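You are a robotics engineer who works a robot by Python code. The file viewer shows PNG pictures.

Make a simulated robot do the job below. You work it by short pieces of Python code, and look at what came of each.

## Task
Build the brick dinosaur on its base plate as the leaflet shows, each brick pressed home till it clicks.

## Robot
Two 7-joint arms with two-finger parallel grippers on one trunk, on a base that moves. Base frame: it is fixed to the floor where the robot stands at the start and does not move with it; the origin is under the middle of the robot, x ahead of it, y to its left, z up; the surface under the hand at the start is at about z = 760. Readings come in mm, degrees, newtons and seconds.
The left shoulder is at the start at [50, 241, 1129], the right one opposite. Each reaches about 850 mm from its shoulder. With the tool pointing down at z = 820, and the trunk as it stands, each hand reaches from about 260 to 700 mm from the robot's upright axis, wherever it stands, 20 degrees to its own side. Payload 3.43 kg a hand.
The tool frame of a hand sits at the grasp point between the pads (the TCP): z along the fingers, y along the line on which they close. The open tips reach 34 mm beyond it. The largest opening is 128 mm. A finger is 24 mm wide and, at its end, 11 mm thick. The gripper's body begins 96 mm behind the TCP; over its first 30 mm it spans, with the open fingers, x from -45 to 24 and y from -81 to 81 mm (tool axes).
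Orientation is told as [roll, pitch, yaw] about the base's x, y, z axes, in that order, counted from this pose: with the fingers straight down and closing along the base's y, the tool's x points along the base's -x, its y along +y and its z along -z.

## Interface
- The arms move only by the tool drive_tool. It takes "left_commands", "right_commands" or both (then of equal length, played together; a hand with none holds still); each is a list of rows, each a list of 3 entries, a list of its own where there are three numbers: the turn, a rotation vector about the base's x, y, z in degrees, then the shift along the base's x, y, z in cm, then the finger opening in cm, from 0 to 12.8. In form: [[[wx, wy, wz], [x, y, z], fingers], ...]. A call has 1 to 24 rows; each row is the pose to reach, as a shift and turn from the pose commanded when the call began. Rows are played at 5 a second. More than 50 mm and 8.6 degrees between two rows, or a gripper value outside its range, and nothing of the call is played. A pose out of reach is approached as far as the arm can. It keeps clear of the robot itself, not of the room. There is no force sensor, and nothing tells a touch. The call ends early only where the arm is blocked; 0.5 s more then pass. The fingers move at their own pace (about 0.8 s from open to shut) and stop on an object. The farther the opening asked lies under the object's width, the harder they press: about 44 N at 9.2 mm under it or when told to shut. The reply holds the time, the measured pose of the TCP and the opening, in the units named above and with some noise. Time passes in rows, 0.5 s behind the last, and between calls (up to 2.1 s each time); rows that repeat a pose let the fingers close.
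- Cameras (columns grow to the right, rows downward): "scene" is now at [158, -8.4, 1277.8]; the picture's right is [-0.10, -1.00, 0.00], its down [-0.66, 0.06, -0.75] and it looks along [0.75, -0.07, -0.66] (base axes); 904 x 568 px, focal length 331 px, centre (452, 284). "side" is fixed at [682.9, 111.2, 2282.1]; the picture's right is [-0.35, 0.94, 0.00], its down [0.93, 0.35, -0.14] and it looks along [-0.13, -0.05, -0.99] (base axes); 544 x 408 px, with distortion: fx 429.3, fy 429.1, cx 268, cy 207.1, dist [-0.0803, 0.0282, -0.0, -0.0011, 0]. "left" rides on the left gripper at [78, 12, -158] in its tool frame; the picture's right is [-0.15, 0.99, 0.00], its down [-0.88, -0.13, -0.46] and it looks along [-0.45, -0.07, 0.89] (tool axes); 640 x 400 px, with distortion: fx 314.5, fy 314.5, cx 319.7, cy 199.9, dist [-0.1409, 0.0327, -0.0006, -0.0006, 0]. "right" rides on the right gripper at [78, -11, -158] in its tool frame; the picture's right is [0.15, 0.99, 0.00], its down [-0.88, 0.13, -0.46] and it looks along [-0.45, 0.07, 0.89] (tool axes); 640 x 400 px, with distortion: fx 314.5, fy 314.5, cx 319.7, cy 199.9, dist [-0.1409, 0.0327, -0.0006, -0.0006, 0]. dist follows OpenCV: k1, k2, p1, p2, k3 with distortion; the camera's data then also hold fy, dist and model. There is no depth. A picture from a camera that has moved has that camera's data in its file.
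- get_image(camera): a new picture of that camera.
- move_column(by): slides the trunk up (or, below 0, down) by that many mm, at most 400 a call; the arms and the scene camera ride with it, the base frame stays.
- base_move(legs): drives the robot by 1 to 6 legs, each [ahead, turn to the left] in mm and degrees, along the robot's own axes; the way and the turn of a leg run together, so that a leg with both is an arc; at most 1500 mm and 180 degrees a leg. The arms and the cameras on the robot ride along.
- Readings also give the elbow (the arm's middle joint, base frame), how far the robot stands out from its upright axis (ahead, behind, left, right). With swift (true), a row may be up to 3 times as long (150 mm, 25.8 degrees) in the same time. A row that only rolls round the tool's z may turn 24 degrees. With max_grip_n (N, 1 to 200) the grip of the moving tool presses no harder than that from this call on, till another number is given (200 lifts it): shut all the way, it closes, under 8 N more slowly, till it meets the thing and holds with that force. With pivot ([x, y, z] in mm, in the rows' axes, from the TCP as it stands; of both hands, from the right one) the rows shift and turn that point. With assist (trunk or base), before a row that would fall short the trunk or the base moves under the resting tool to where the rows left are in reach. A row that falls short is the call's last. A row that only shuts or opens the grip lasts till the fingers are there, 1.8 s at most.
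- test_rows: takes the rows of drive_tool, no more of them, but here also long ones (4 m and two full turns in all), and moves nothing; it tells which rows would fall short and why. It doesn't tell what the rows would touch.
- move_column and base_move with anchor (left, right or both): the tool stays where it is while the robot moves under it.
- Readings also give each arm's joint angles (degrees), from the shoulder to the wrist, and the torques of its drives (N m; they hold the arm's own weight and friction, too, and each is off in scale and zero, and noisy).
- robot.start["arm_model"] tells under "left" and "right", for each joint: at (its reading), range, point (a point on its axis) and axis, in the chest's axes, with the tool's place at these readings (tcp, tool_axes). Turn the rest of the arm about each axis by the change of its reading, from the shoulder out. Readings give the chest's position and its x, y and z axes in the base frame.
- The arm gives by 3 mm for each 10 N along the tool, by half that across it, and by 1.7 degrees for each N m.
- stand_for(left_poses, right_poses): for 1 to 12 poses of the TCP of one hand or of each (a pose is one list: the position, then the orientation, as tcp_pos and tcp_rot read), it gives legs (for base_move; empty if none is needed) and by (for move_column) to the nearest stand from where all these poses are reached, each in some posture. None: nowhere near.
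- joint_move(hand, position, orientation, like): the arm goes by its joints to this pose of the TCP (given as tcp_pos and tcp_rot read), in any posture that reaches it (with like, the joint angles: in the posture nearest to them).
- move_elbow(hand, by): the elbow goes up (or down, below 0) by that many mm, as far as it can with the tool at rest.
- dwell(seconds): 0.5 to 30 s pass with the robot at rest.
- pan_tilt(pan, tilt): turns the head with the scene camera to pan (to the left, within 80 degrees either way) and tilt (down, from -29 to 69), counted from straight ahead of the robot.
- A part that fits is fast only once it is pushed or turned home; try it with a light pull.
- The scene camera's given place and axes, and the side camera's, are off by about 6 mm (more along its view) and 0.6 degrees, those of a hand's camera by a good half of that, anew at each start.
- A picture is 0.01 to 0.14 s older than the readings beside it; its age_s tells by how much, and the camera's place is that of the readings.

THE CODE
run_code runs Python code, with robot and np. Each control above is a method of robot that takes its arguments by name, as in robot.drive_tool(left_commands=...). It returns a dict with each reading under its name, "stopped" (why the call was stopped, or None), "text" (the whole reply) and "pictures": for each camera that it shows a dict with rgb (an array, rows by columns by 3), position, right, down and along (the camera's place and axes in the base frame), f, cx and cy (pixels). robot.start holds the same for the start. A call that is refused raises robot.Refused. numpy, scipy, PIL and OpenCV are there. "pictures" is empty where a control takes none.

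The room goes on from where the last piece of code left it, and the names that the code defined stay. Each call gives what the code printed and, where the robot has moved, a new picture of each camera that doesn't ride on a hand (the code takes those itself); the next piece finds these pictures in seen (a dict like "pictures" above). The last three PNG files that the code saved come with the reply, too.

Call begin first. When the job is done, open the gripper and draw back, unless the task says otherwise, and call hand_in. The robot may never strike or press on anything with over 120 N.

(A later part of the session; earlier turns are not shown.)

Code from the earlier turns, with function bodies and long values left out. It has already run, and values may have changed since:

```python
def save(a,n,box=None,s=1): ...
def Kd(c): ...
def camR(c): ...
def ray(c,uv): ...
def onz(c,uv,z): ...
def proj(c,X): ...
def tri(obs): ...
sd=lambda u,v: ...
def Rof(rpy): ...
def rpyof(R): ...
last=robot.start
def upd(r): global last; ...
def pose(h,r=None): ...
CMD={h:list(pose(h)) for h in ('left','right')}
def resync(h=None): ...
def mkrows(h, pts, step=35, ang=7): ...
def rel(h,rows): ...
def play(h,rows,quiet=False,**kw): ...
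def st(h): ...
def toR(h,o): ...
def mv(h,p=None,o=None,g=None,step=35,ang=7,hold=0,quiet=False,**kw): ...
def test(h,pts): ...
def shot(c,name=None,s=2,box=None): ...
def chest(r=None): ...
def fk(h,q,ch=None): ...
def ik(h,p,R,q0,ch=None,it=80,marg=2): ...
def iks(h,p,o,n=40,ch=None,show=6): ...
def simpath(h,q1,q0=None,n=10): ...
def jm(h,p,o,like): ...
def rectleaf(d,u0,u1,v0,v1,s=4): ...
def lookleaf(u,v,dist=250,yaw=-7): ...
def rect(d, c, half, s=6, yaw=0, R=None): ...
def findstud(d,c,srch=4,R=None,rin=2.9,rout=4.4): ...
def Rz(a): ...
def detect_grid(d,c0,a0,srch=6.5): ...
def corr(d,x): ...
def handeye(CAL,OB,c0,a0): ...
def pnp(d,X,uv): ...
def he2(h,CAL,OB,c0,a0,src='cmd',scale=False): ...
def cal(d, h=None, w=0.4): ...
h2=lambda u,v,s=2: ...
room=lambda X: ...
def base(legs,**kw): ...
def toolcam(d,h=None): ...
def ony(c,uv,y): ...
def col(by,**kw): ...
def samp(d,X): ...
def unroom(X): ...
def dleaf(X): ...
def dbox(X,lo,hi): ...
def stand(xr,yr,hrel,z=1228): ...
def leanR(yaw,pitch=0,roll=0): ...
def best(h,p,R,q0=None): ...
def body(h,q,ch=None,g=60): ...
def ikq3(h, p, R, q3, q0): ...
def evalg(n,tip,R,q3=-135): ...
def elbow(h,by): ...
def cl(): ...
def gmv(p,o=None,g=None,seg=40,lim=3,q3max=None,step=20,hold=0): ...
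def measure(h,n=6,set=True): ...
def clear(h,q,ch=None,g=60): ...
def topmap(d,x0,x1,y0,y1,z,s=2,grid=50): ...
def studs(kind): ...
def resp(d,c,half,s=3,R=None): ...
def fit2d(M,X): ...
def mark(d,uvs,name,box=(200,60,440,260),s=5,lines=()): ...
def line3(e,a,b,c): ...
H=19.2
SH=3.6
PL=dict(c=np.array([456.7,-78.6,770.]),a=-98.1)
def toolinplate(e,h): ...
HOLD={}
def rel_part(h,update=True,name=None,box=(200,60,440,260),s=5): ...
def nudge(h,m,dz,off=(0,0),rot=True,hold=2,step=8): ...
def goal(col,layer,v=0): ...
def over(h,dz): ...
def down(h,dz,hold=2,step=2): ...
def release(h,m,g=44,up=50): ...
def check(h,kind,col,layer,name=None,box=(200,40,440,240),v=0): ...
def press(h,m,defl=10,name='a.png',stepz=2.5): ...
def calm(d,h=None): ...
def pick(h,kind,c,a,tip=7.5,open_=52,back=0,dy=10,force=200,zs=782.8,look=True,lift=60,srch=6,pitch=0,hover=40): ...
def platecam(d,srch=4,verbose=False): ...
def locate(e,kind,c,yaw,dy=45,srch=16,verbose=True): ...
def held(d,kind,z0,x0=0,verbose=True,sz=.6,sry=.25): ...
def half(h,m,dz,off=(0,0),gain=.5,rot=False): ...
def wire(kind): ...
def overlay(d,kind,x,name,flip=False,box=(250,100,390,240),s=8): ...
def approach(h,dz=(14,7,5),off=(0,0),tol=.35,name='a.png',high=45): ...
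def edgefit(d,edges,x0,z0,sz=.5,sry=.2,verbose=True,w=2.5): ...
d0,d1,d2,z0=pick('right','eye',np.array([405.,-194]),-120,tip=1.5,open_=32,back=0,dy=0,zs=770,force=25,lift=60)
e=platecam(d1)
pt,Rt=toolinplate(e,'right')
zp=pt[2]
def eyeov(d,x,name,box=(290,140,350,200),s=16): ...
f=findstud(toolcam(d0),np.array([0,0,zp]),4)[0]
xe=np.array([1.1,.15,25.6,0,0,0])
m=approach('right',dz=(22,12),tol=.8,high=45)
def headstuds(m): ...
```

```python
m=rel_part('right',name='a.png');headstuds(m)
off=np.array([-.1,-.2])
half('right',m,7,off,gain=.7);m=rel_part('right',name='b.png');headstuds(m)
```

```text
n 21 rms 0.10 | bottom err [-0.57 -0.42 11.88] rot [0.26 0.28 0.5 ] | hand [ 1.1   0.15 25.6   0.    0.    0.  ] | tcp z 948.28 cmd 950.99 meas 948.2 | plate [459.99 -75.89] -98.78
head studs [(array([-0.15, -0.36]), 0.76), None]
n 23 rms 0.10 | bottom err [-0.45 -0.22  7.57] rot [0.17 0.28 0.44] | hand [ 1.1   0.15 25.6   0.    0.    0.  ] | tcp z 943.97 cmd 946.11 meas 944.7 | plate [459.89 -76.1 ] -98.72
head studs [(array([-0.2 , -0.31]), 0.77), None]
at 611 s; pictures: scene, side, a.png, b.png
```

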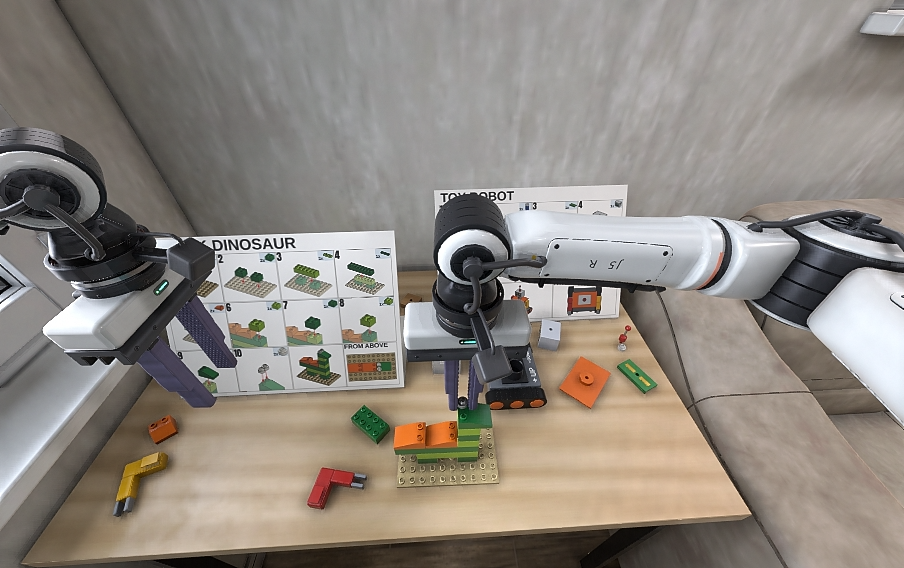

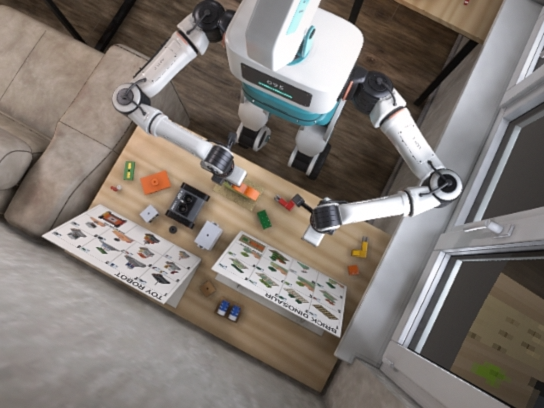

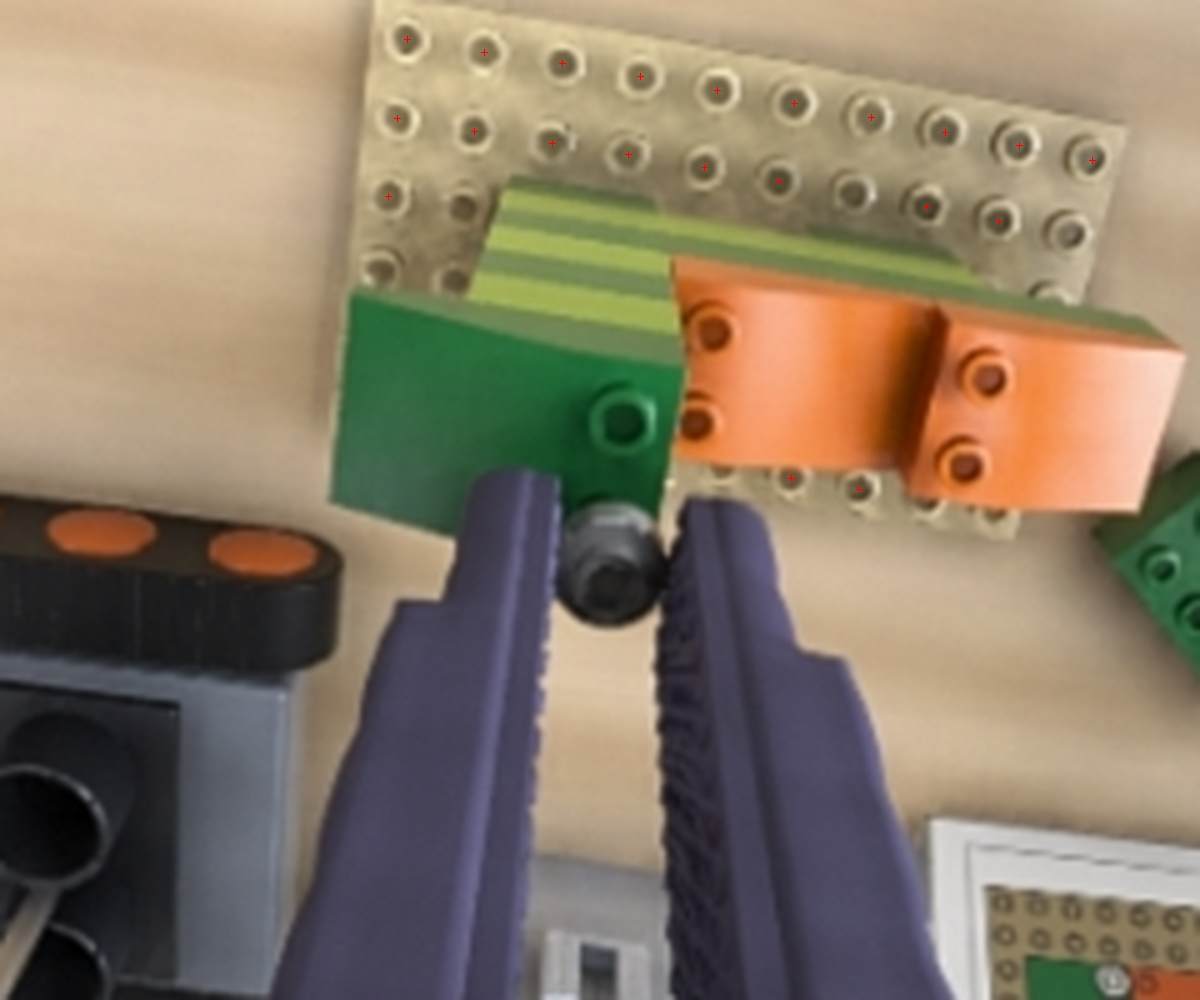

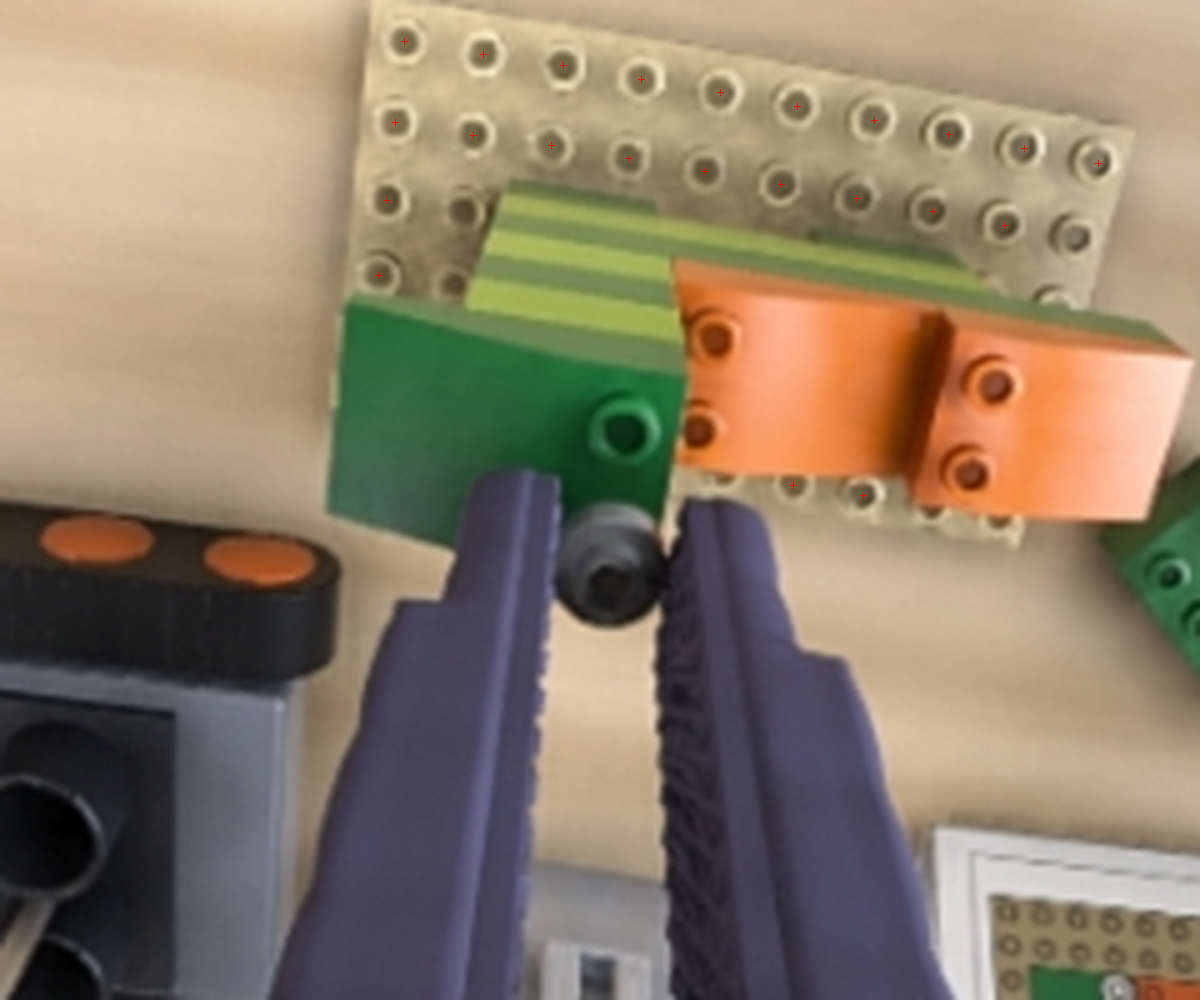

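```python
half('right',m,5,off,gain=.7);m=rel_part('right',name='a.png')
if np.abs(m['err'][:2]-off).max()<.5:
    m=press('right',m,defl=4,name='b.png',stepz=2)
```

```text
n 22 rms 0.10 | bottom err [-0.39 -0.47  5.69] rot [0.32 0.34 0.44] | hand [ 1.1   0.15 25.6   0.    0.    0.  ] | tcp z 942.09 cmd 943.54 meas 942.5 | plate [460.13 -76.32] -98.72
n 21 rms 0.09 | bottom err [-0.29  1.13  3.71] rot [0.09 0.32 0.42] | hand [ 1.1   0.15 25.6   0.    0.    0.  ] | tcp z 940.11 cmd 941.54 meas 940.4 | plate [458.55 -75.98] -98.70
n 22 rms 0.10 | bottom err [-0.29  1.2   3.54] rot [0.13 0.35 0.47] | hand [ 1.1   0.15 25.6   0.    0.    0.  ] | tcp z 939.94 cmd 939.54 meas 940.4 | plate [458.5  -75.96] -98.75
n 23 rms 0.12 | bottom err [-0.29  1.28  3.52] rot [0.17 0.33 0.43] | hand [ 1.1   0.15 25.6   0.    0.    0.  ] | tcp z 939.92 cmd 937.54 meas 940.3 | plate [458.41 -75.95] -98.71
deflection 3.8 [ 7.97 -1.42  3.97  0.03  0.01 -0.17 -0.02]
at 613 s; pictures: scene, side, a.png, b.png
```

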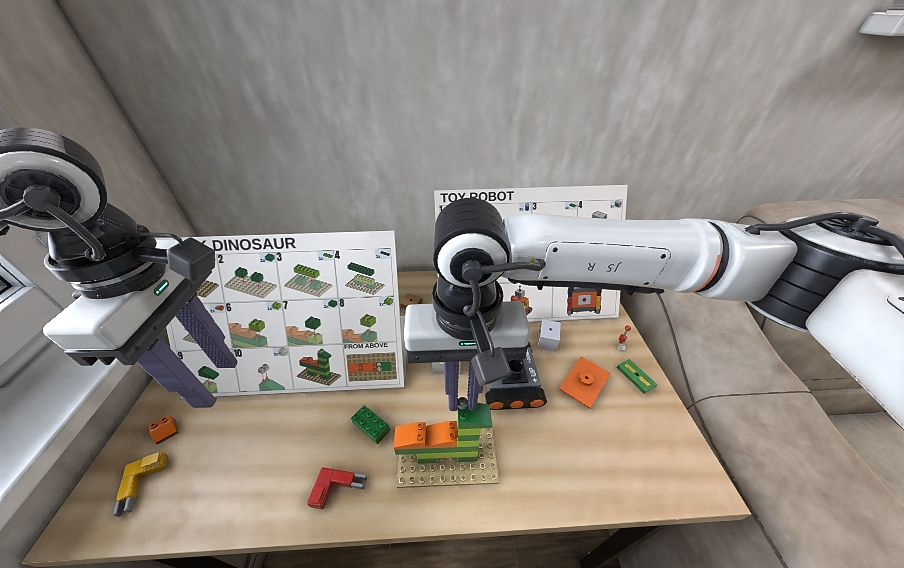

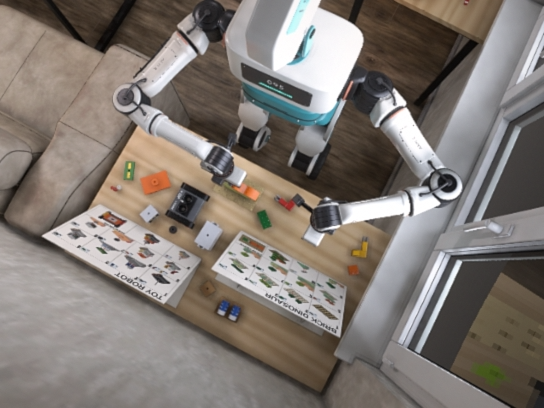

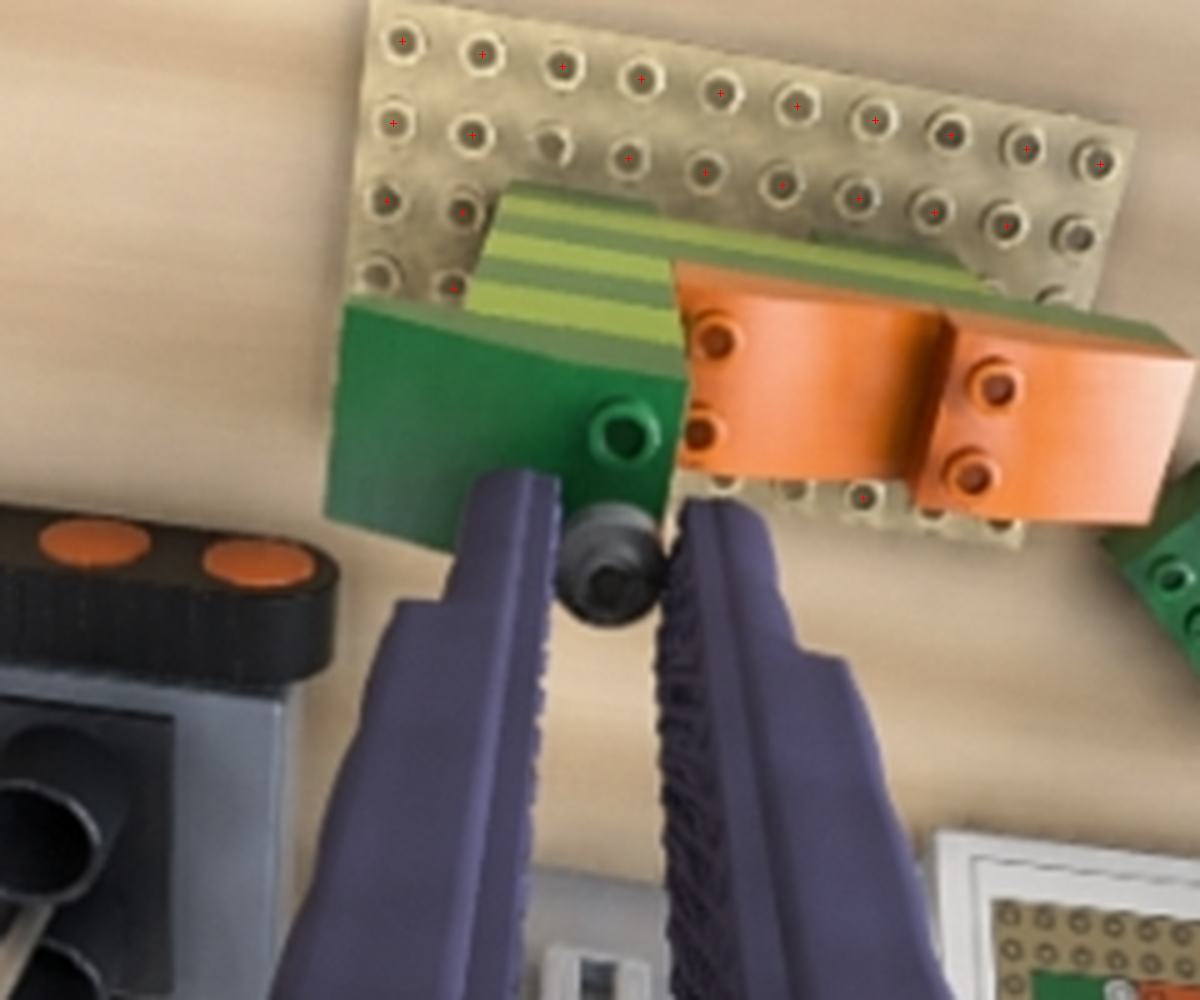

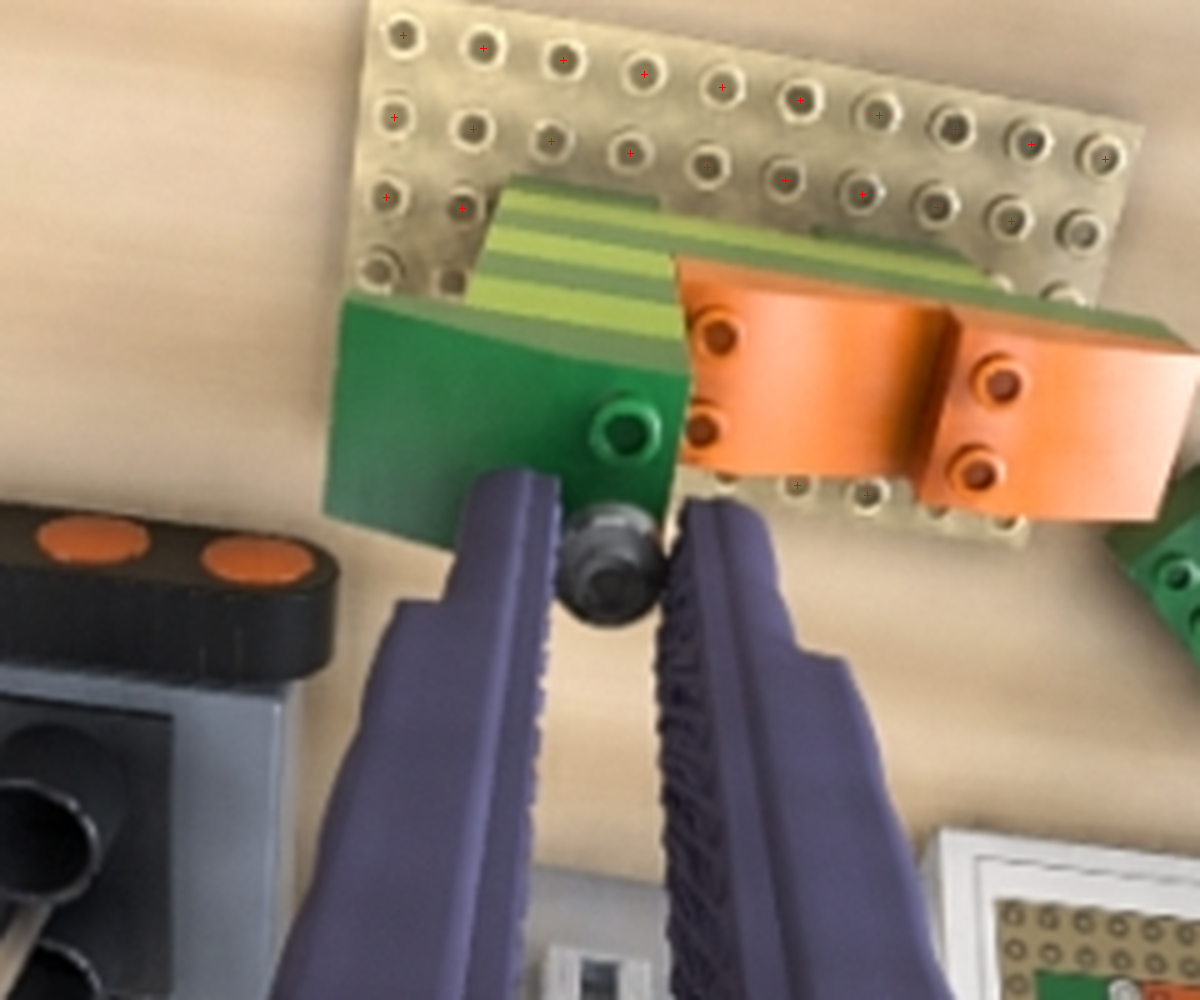

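```python
mv('right',np.r_[CMD['right'][0][:2],942.6],step=2,hold=2,quiet=True)
m=rel_part('right',name='a.png')
```

```text
n 25 rms 0.12 | bottom err [ 0.02 -0.    4.64] rot [0.08 0.24 0.44] | hand [ 1.1   0.15 25.6   0.    0.    0.  ] | tcp z 941.04 cmd 942.60 meas 940.7 | plate [459.72 -75.85] -98.72
at 614 s; pictures: scene, side, a.png
```

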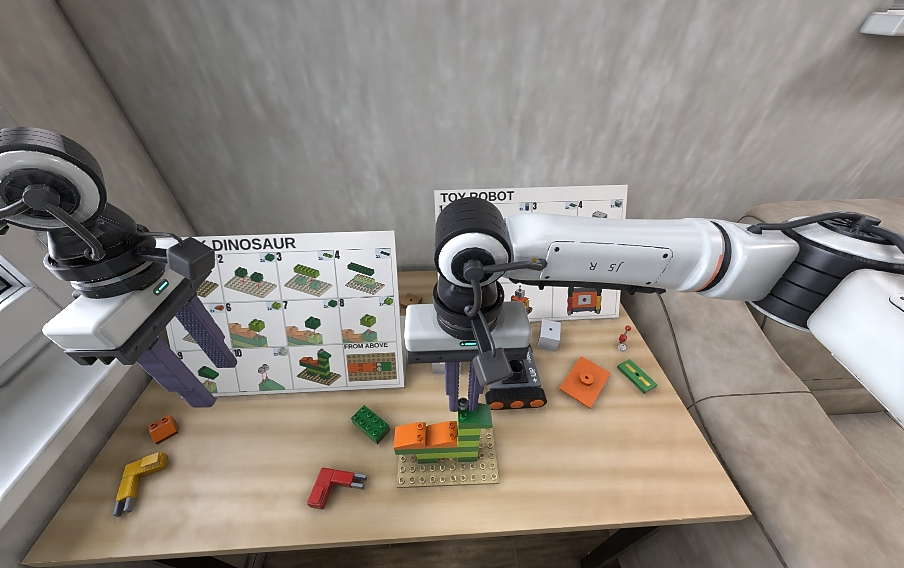

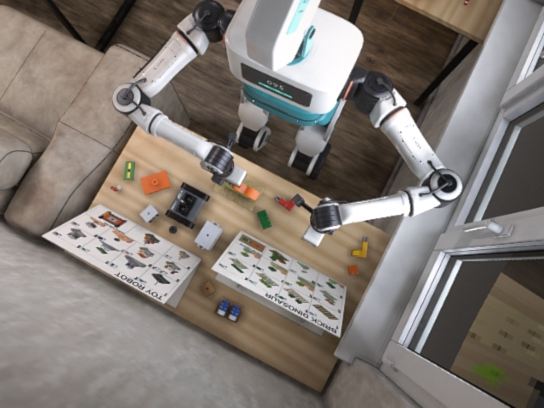

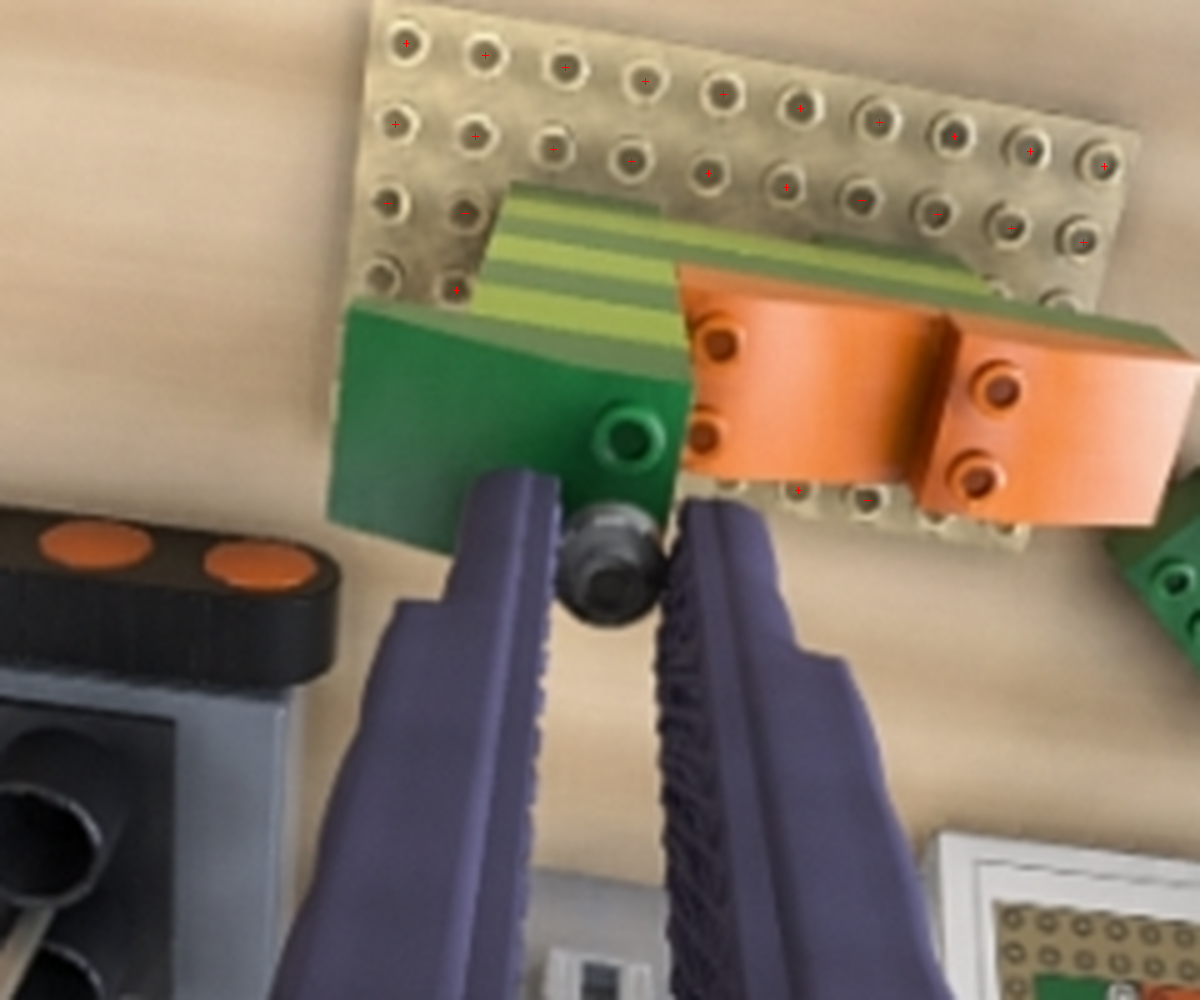

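```python
Rp=Rz(PL['a'])
mv('right',CMD['right'][0]+Rp@[-.1,-.6,-1.5],step=1,hold=2,quiet=True)
m=rel_part('right',update=False,name='a.png')
```

```text
n 25 rms 0.12 | bottom err [0.13 0.29 3.04] rot [0.1  0.25 0.43] | hand [ 1.1   0.15 25.6   0.    0.    0.  ] | tcp z 939.44 cmd 941.10 meas 939.8 | plate [458.87 -75.5 ] -98.71
at 615 s; pictures: scene, side, a.png
```

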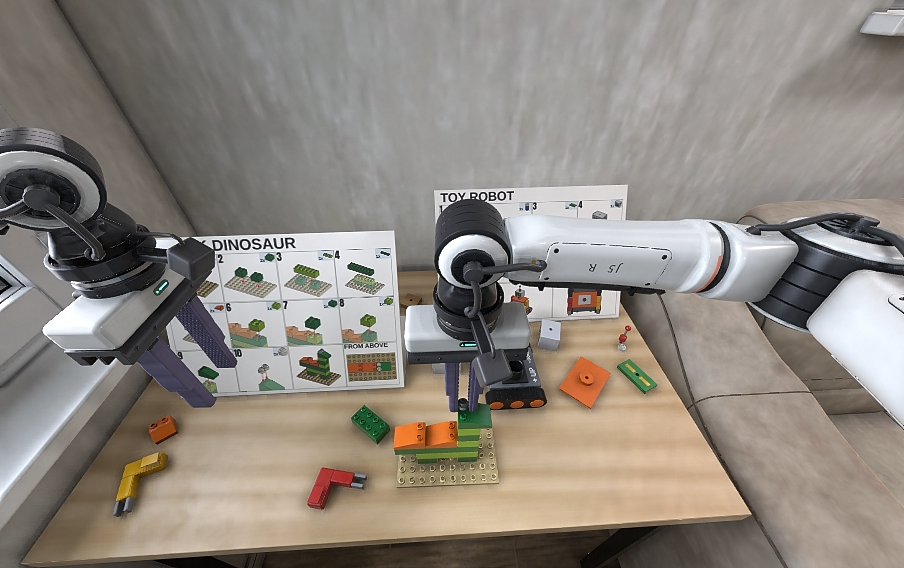

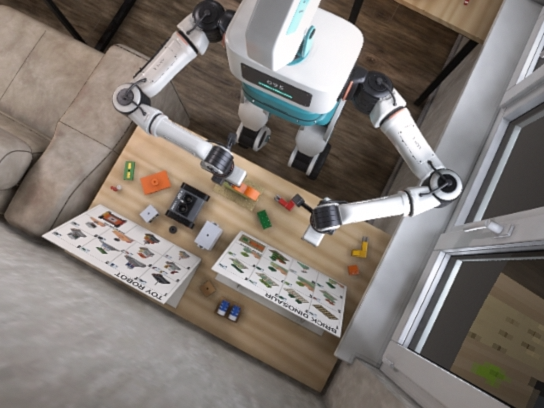

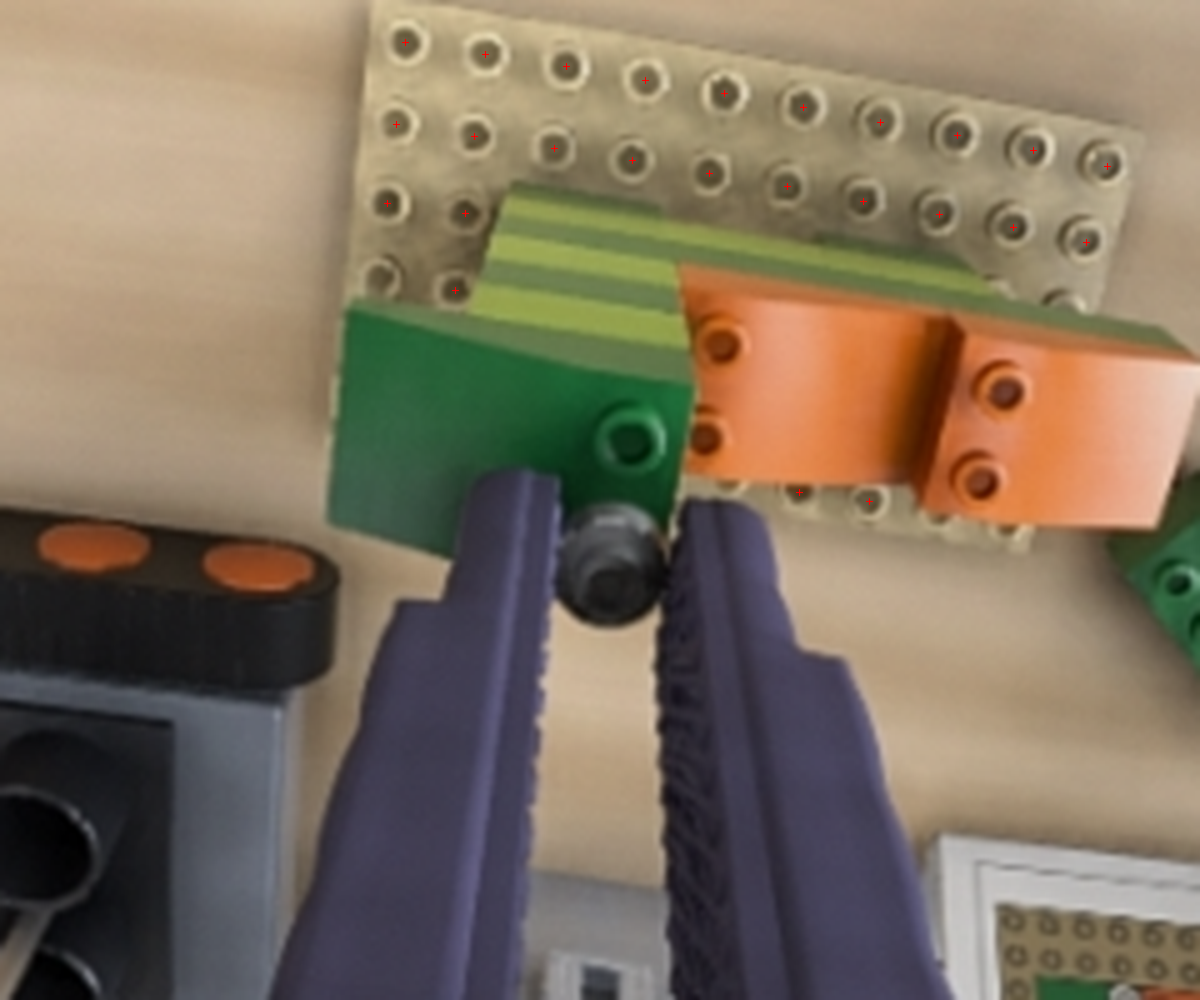

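```python
mv('right',CMD['right'][0]+Rp@[-.1,-.3,-1.2],step=1,hold=2,quiet=True)
m=rel_part('right',update=False,name='a.png')
m=press('right',m,defl=4,name='a.png',stepz=1.8)
```

```text
n 26 rms 0.12 | bottom err [0.16 0.15 2.15] rot [0.2  0.29 0.44] | hand [ 1.1   0.15 25.6   0.    0.    0.  ] | tcp z 938.55 cmd 939.90 meas 938.4 | plate [458.73 -75.34] -98.72
n 22 rms 0.11 | bottom err [0.22 0.18 1.21] rot [-0.22  0.21  0.34] | hand [ 1.1   0.15 25.6   0.    0.    0.  ] | tcp z 937.60 cmd 938.10 meas 937.9 | plate [458.66 -75.29] -98.62
n 26 rms 0.11 | bottom err [ 0.01  0.11 -0.29] rot [-0.16  0.14  0.33] | hand [ 1.1   0.15 25.6   0.    0.    0.  ] | tcp z 936.11 cmd 936.30 meas 936.3 | plate [458.7  -75.51] -98.62
n 23 rms 0.09 | bottom err [ 0.02  0.42 -0.36] rot [-0.2   0.18  0.35] | hand [ 1.1   0.15 25.6   0.    0.    0.  ] | tcp z 936.03 cmd 934.50 meas 936.2 | plate [458.4  -75.45] -98.64
n 24 rms 0.10 | bottom err [-0.2   0.39 -0.59] rot [-0.12  0.09  0.33] | hand [ 1.1   0.15 25.6   0.    0.    0.  ] | tcp z 935.81 cmd 933.18 meas 936.0 | plate [458.39 -75.68] -98.61
deflection 4.0 [ 7.65 -1.09  4.13  0.11  0.23 -0.23 -0.01]
at 619 s; pictures: scene, side, a.png
```

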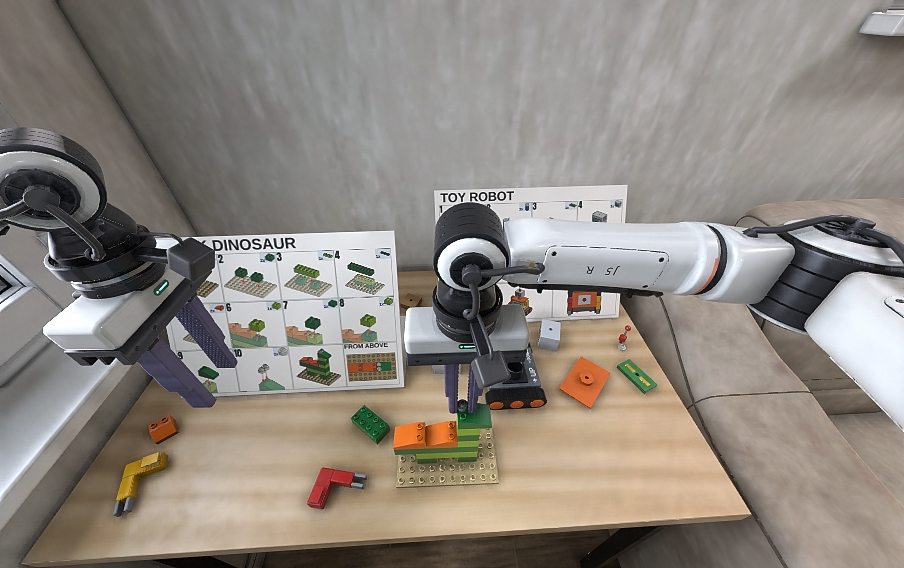

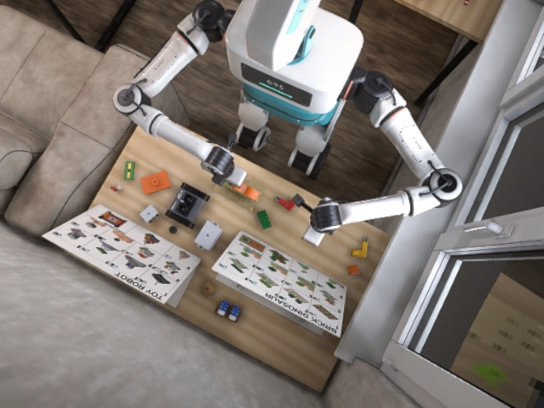

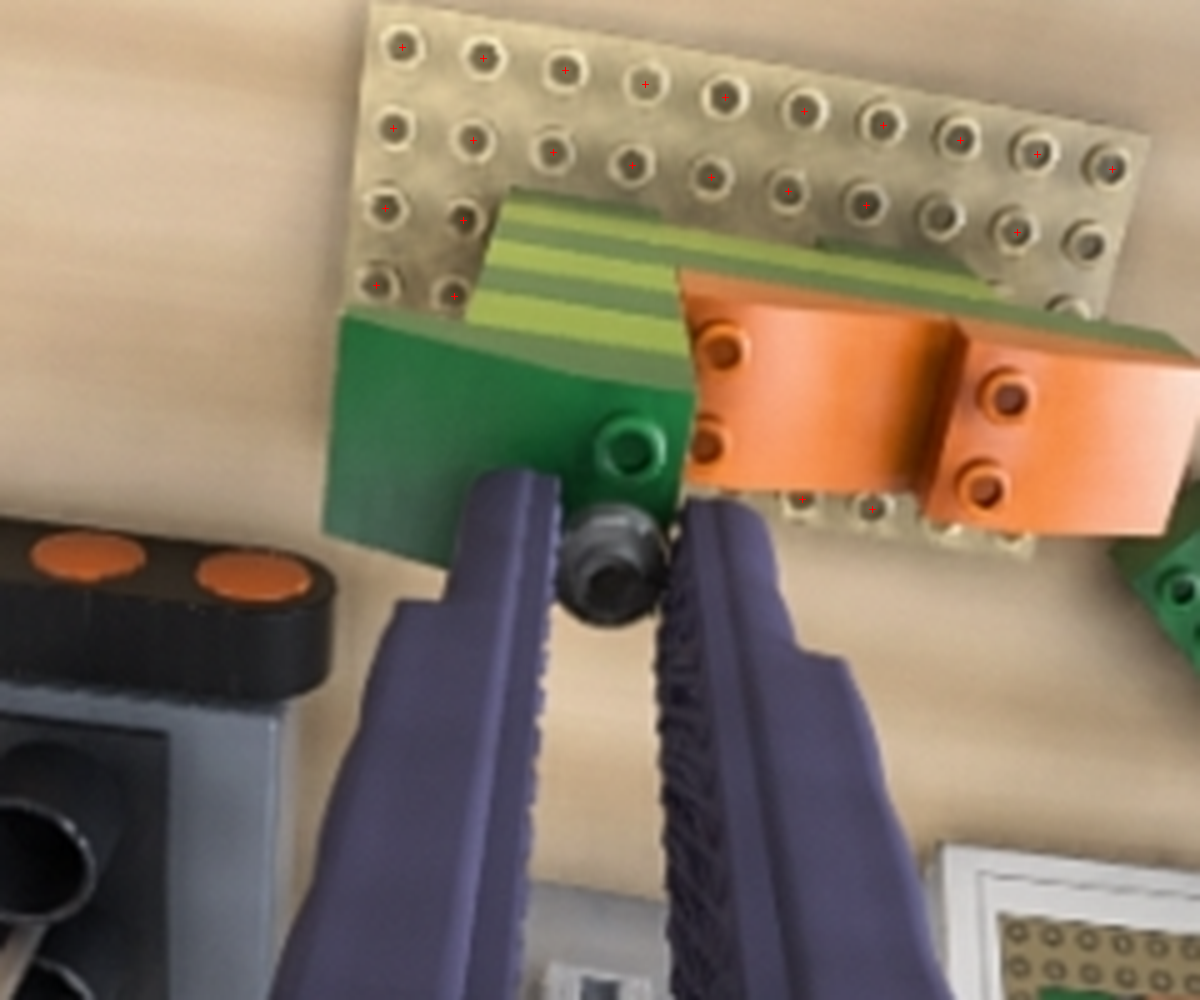

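```python
down('right',1.5);m=rel_part('right',update=False,name='a.png')
release('right',m,g=28,up=40)
e=check('right','eye',6,7,'b.png',box=(250,100,390,220),v=8)
```

```text
n 24 rms 0.12 | bottom err [-0.02  0.81 -0.81] rot [-0.09  0.21  0.32] | hand [ 1.1   0.15 25.6   0.    0.    0.  ] | tcp z 935.59 cmd 931.68 meas 935.9 | plate [457.99 -75.44] -98.60
check n 21 studs 1 offset [-0.21  0.04  0.  ] yaw 0.00 view slope [ 0.06 -0.36]
at 623 s; pictures: scene, side, a.png, b.png
```

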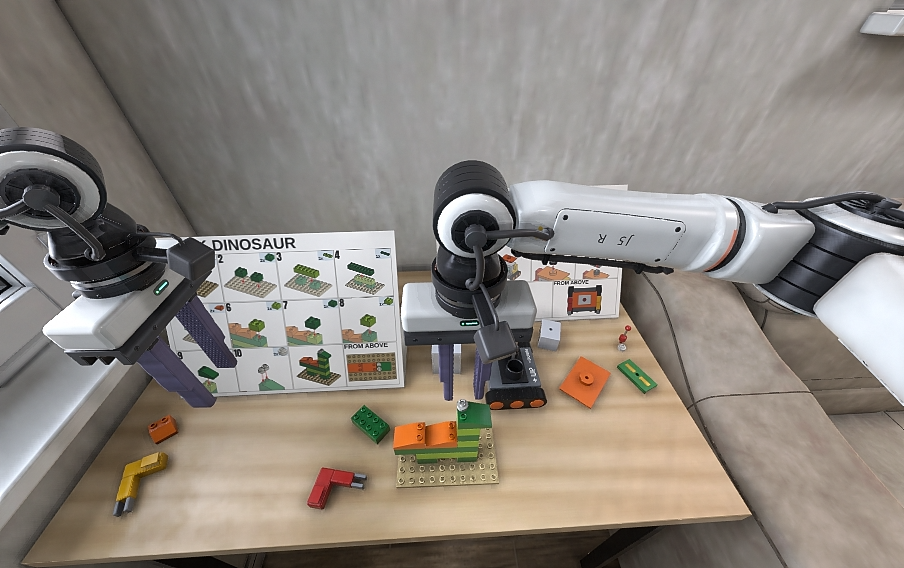

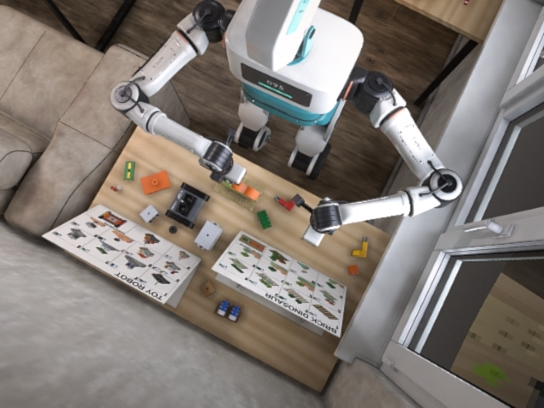

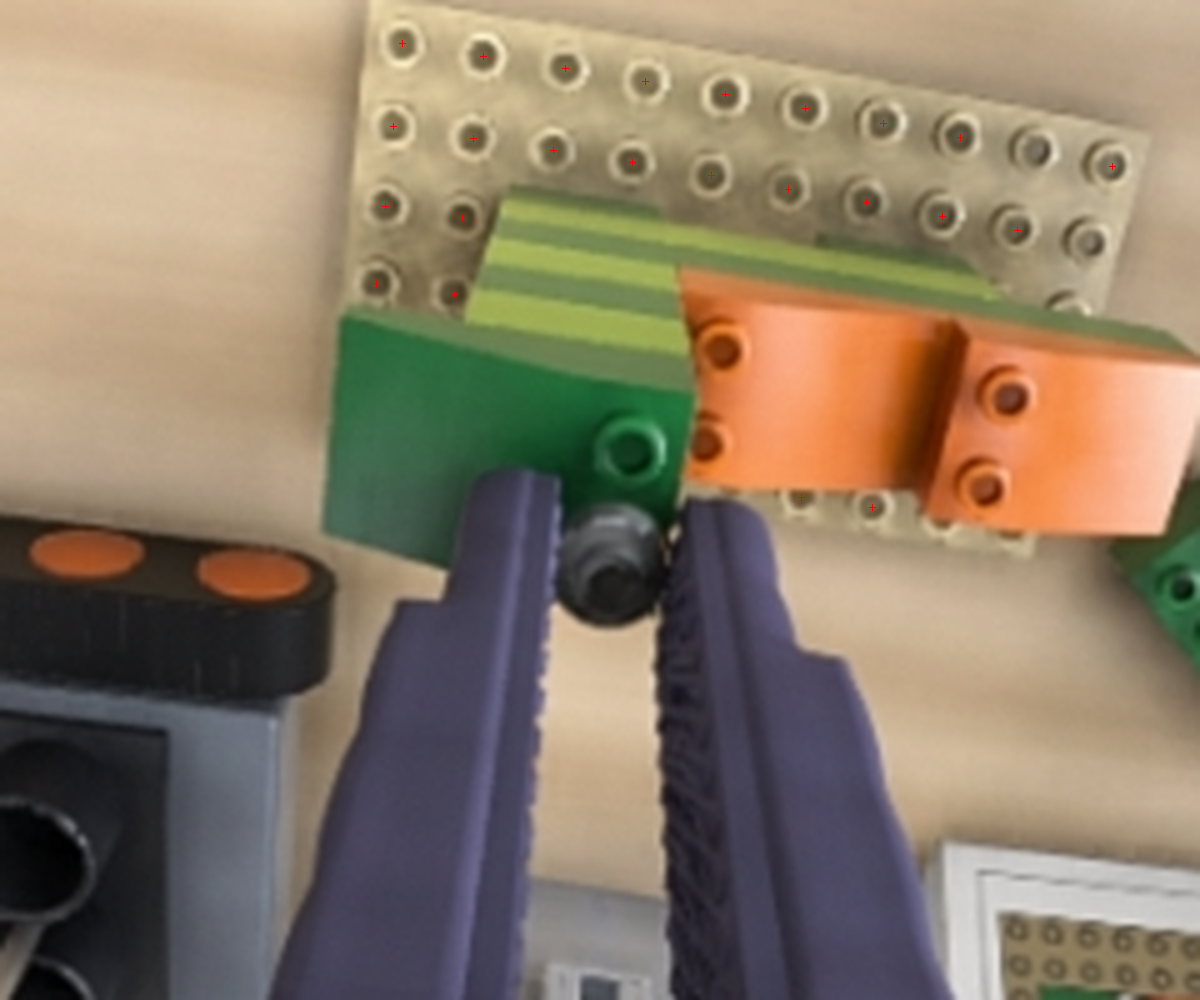

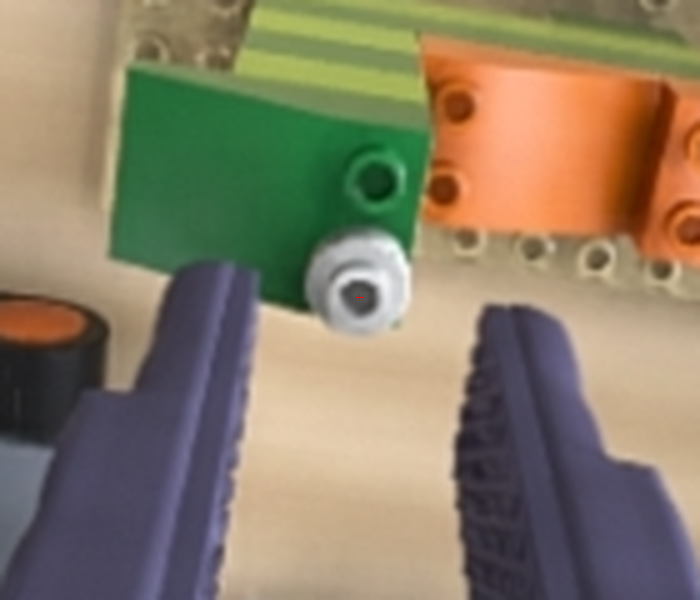

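```python
print(CMD['right'][0], last['right_joint angles'] if 'right_joint angles' in last else [k for k in last.keys()])
for yaw in(-8,-30,-45,-60):
    r=test('right',[(np.array([465,-100,1020.]),leanR(-8,0)),(np.array([590,-470,1020.]),leanR(yaw,0)),(np.array([605,-490,795.5]),leanR(yaw,0))]);print(yaw,r['text'][:400])
```

```text
[ 464.28 -101.    975.29] [84.4, 23.4, -81.8, 109.1, -92.8, 96.9, -91.7]
every row is in reach
-8 every row is in reach
every row is in reach
-30 every row is in reach
every row is in reach
-45 every row is in reach
every row is in reach
-60 every row is in reach
at 623 s; pictures: scene, side
```

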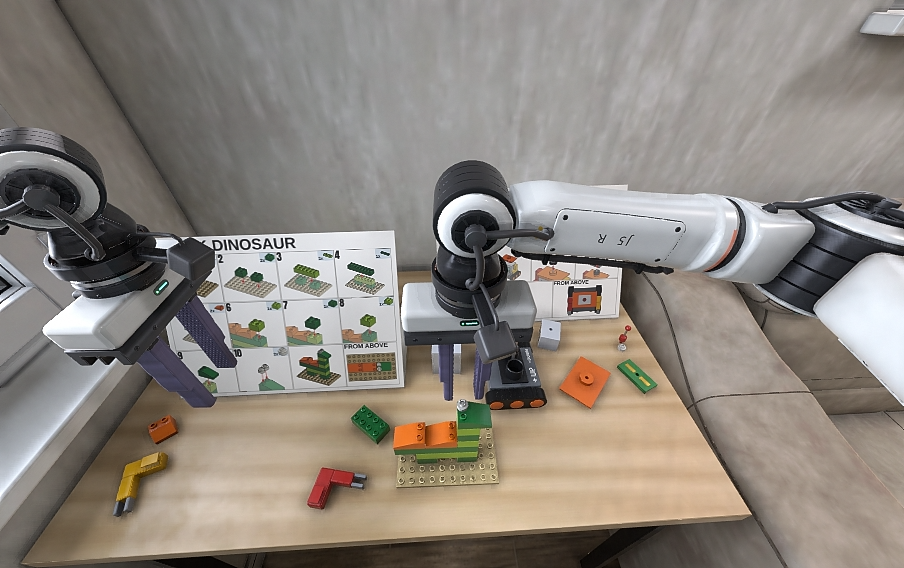

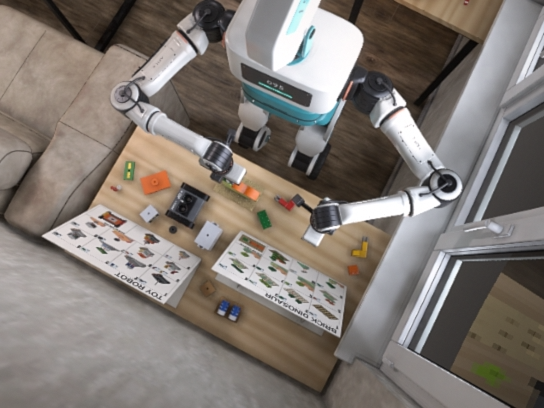

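```python
d=shot('scene','a.png',5,(520,170,700,410))
for uv in[(620,319),(540,322),(622,348),(624,340)]: print(uv,onz(d,uv,760))
for z in(900,950,980): print(z,onz(d,(627,185),z))
```

```text
(620, 319) [[ 695.95 -533.28  760.  ]]
(540, 322) [[ 721.64 -341.41  760.  ]]
(622, 348) [[ 616.54 -489.77  760.  ]]
(624, 340) [[ 636.08 -506.69  760.  ]]
900 [[1093.34 -747.23  900.  ]]
950 [[ 997.8  -668.05  950.  ]]
980 [[ 940.48 -620.54  980.  ]]
at 623 s; pictures: a.png
```

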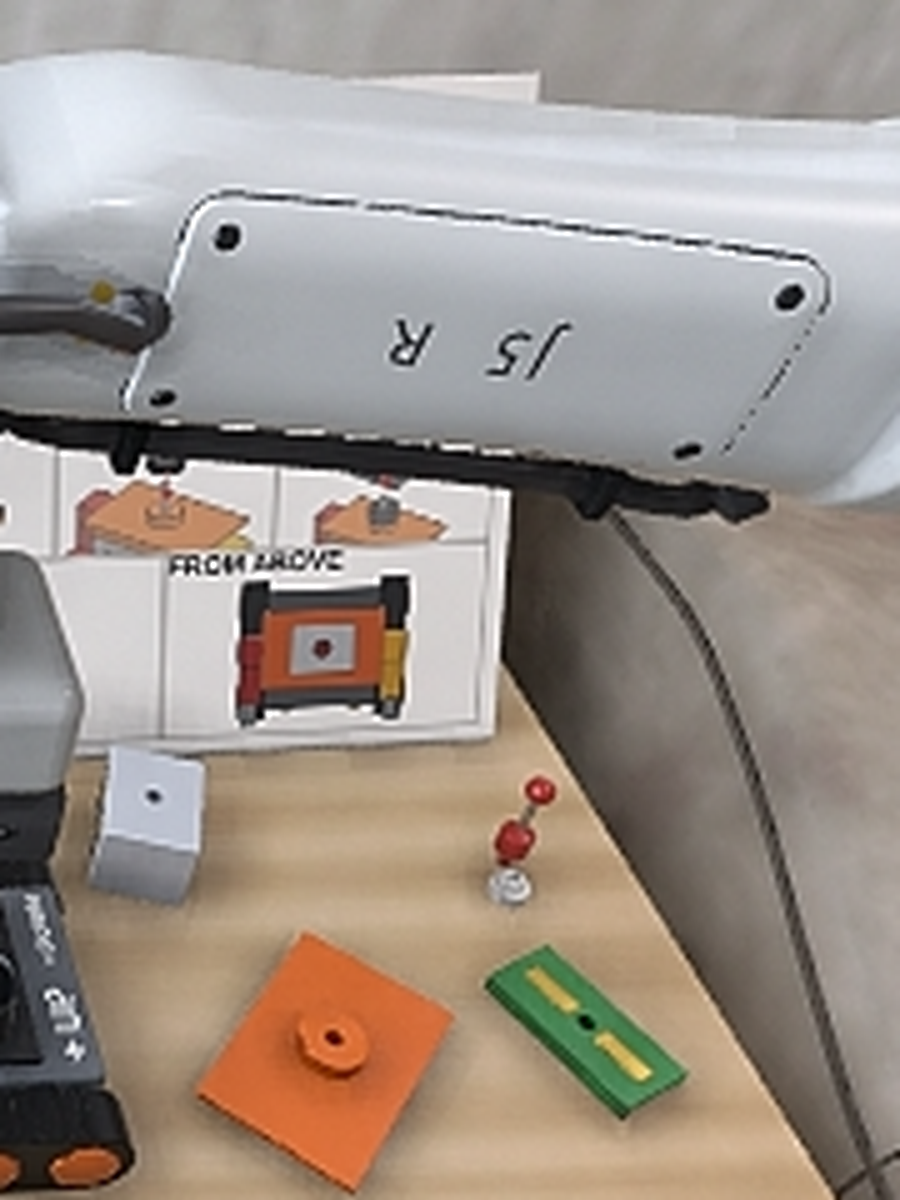

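```python
mv('right',[465,-101,1000],quiet=True)
mv('right',[500,-330,1000],leanR(-8),g=32,quiet=True)
mv('right',[575,-470,960],leanR(-8),quiet=True)
mv('right',[585,-480,900],leanR(-8),hold=2)
dA=shot('right','a.png',2)
```

```text
right t 628.1 [ 585.  -480.3  899.7] [ 0.2  0.1 -8.1] err [ 0.  -0.3 -0.3] grip 31.8 q [  77.6   53.4  -81.1   69.4  -96.3   86.5 -161.3]
at 628 s; pictures: scene, side, a.png
```

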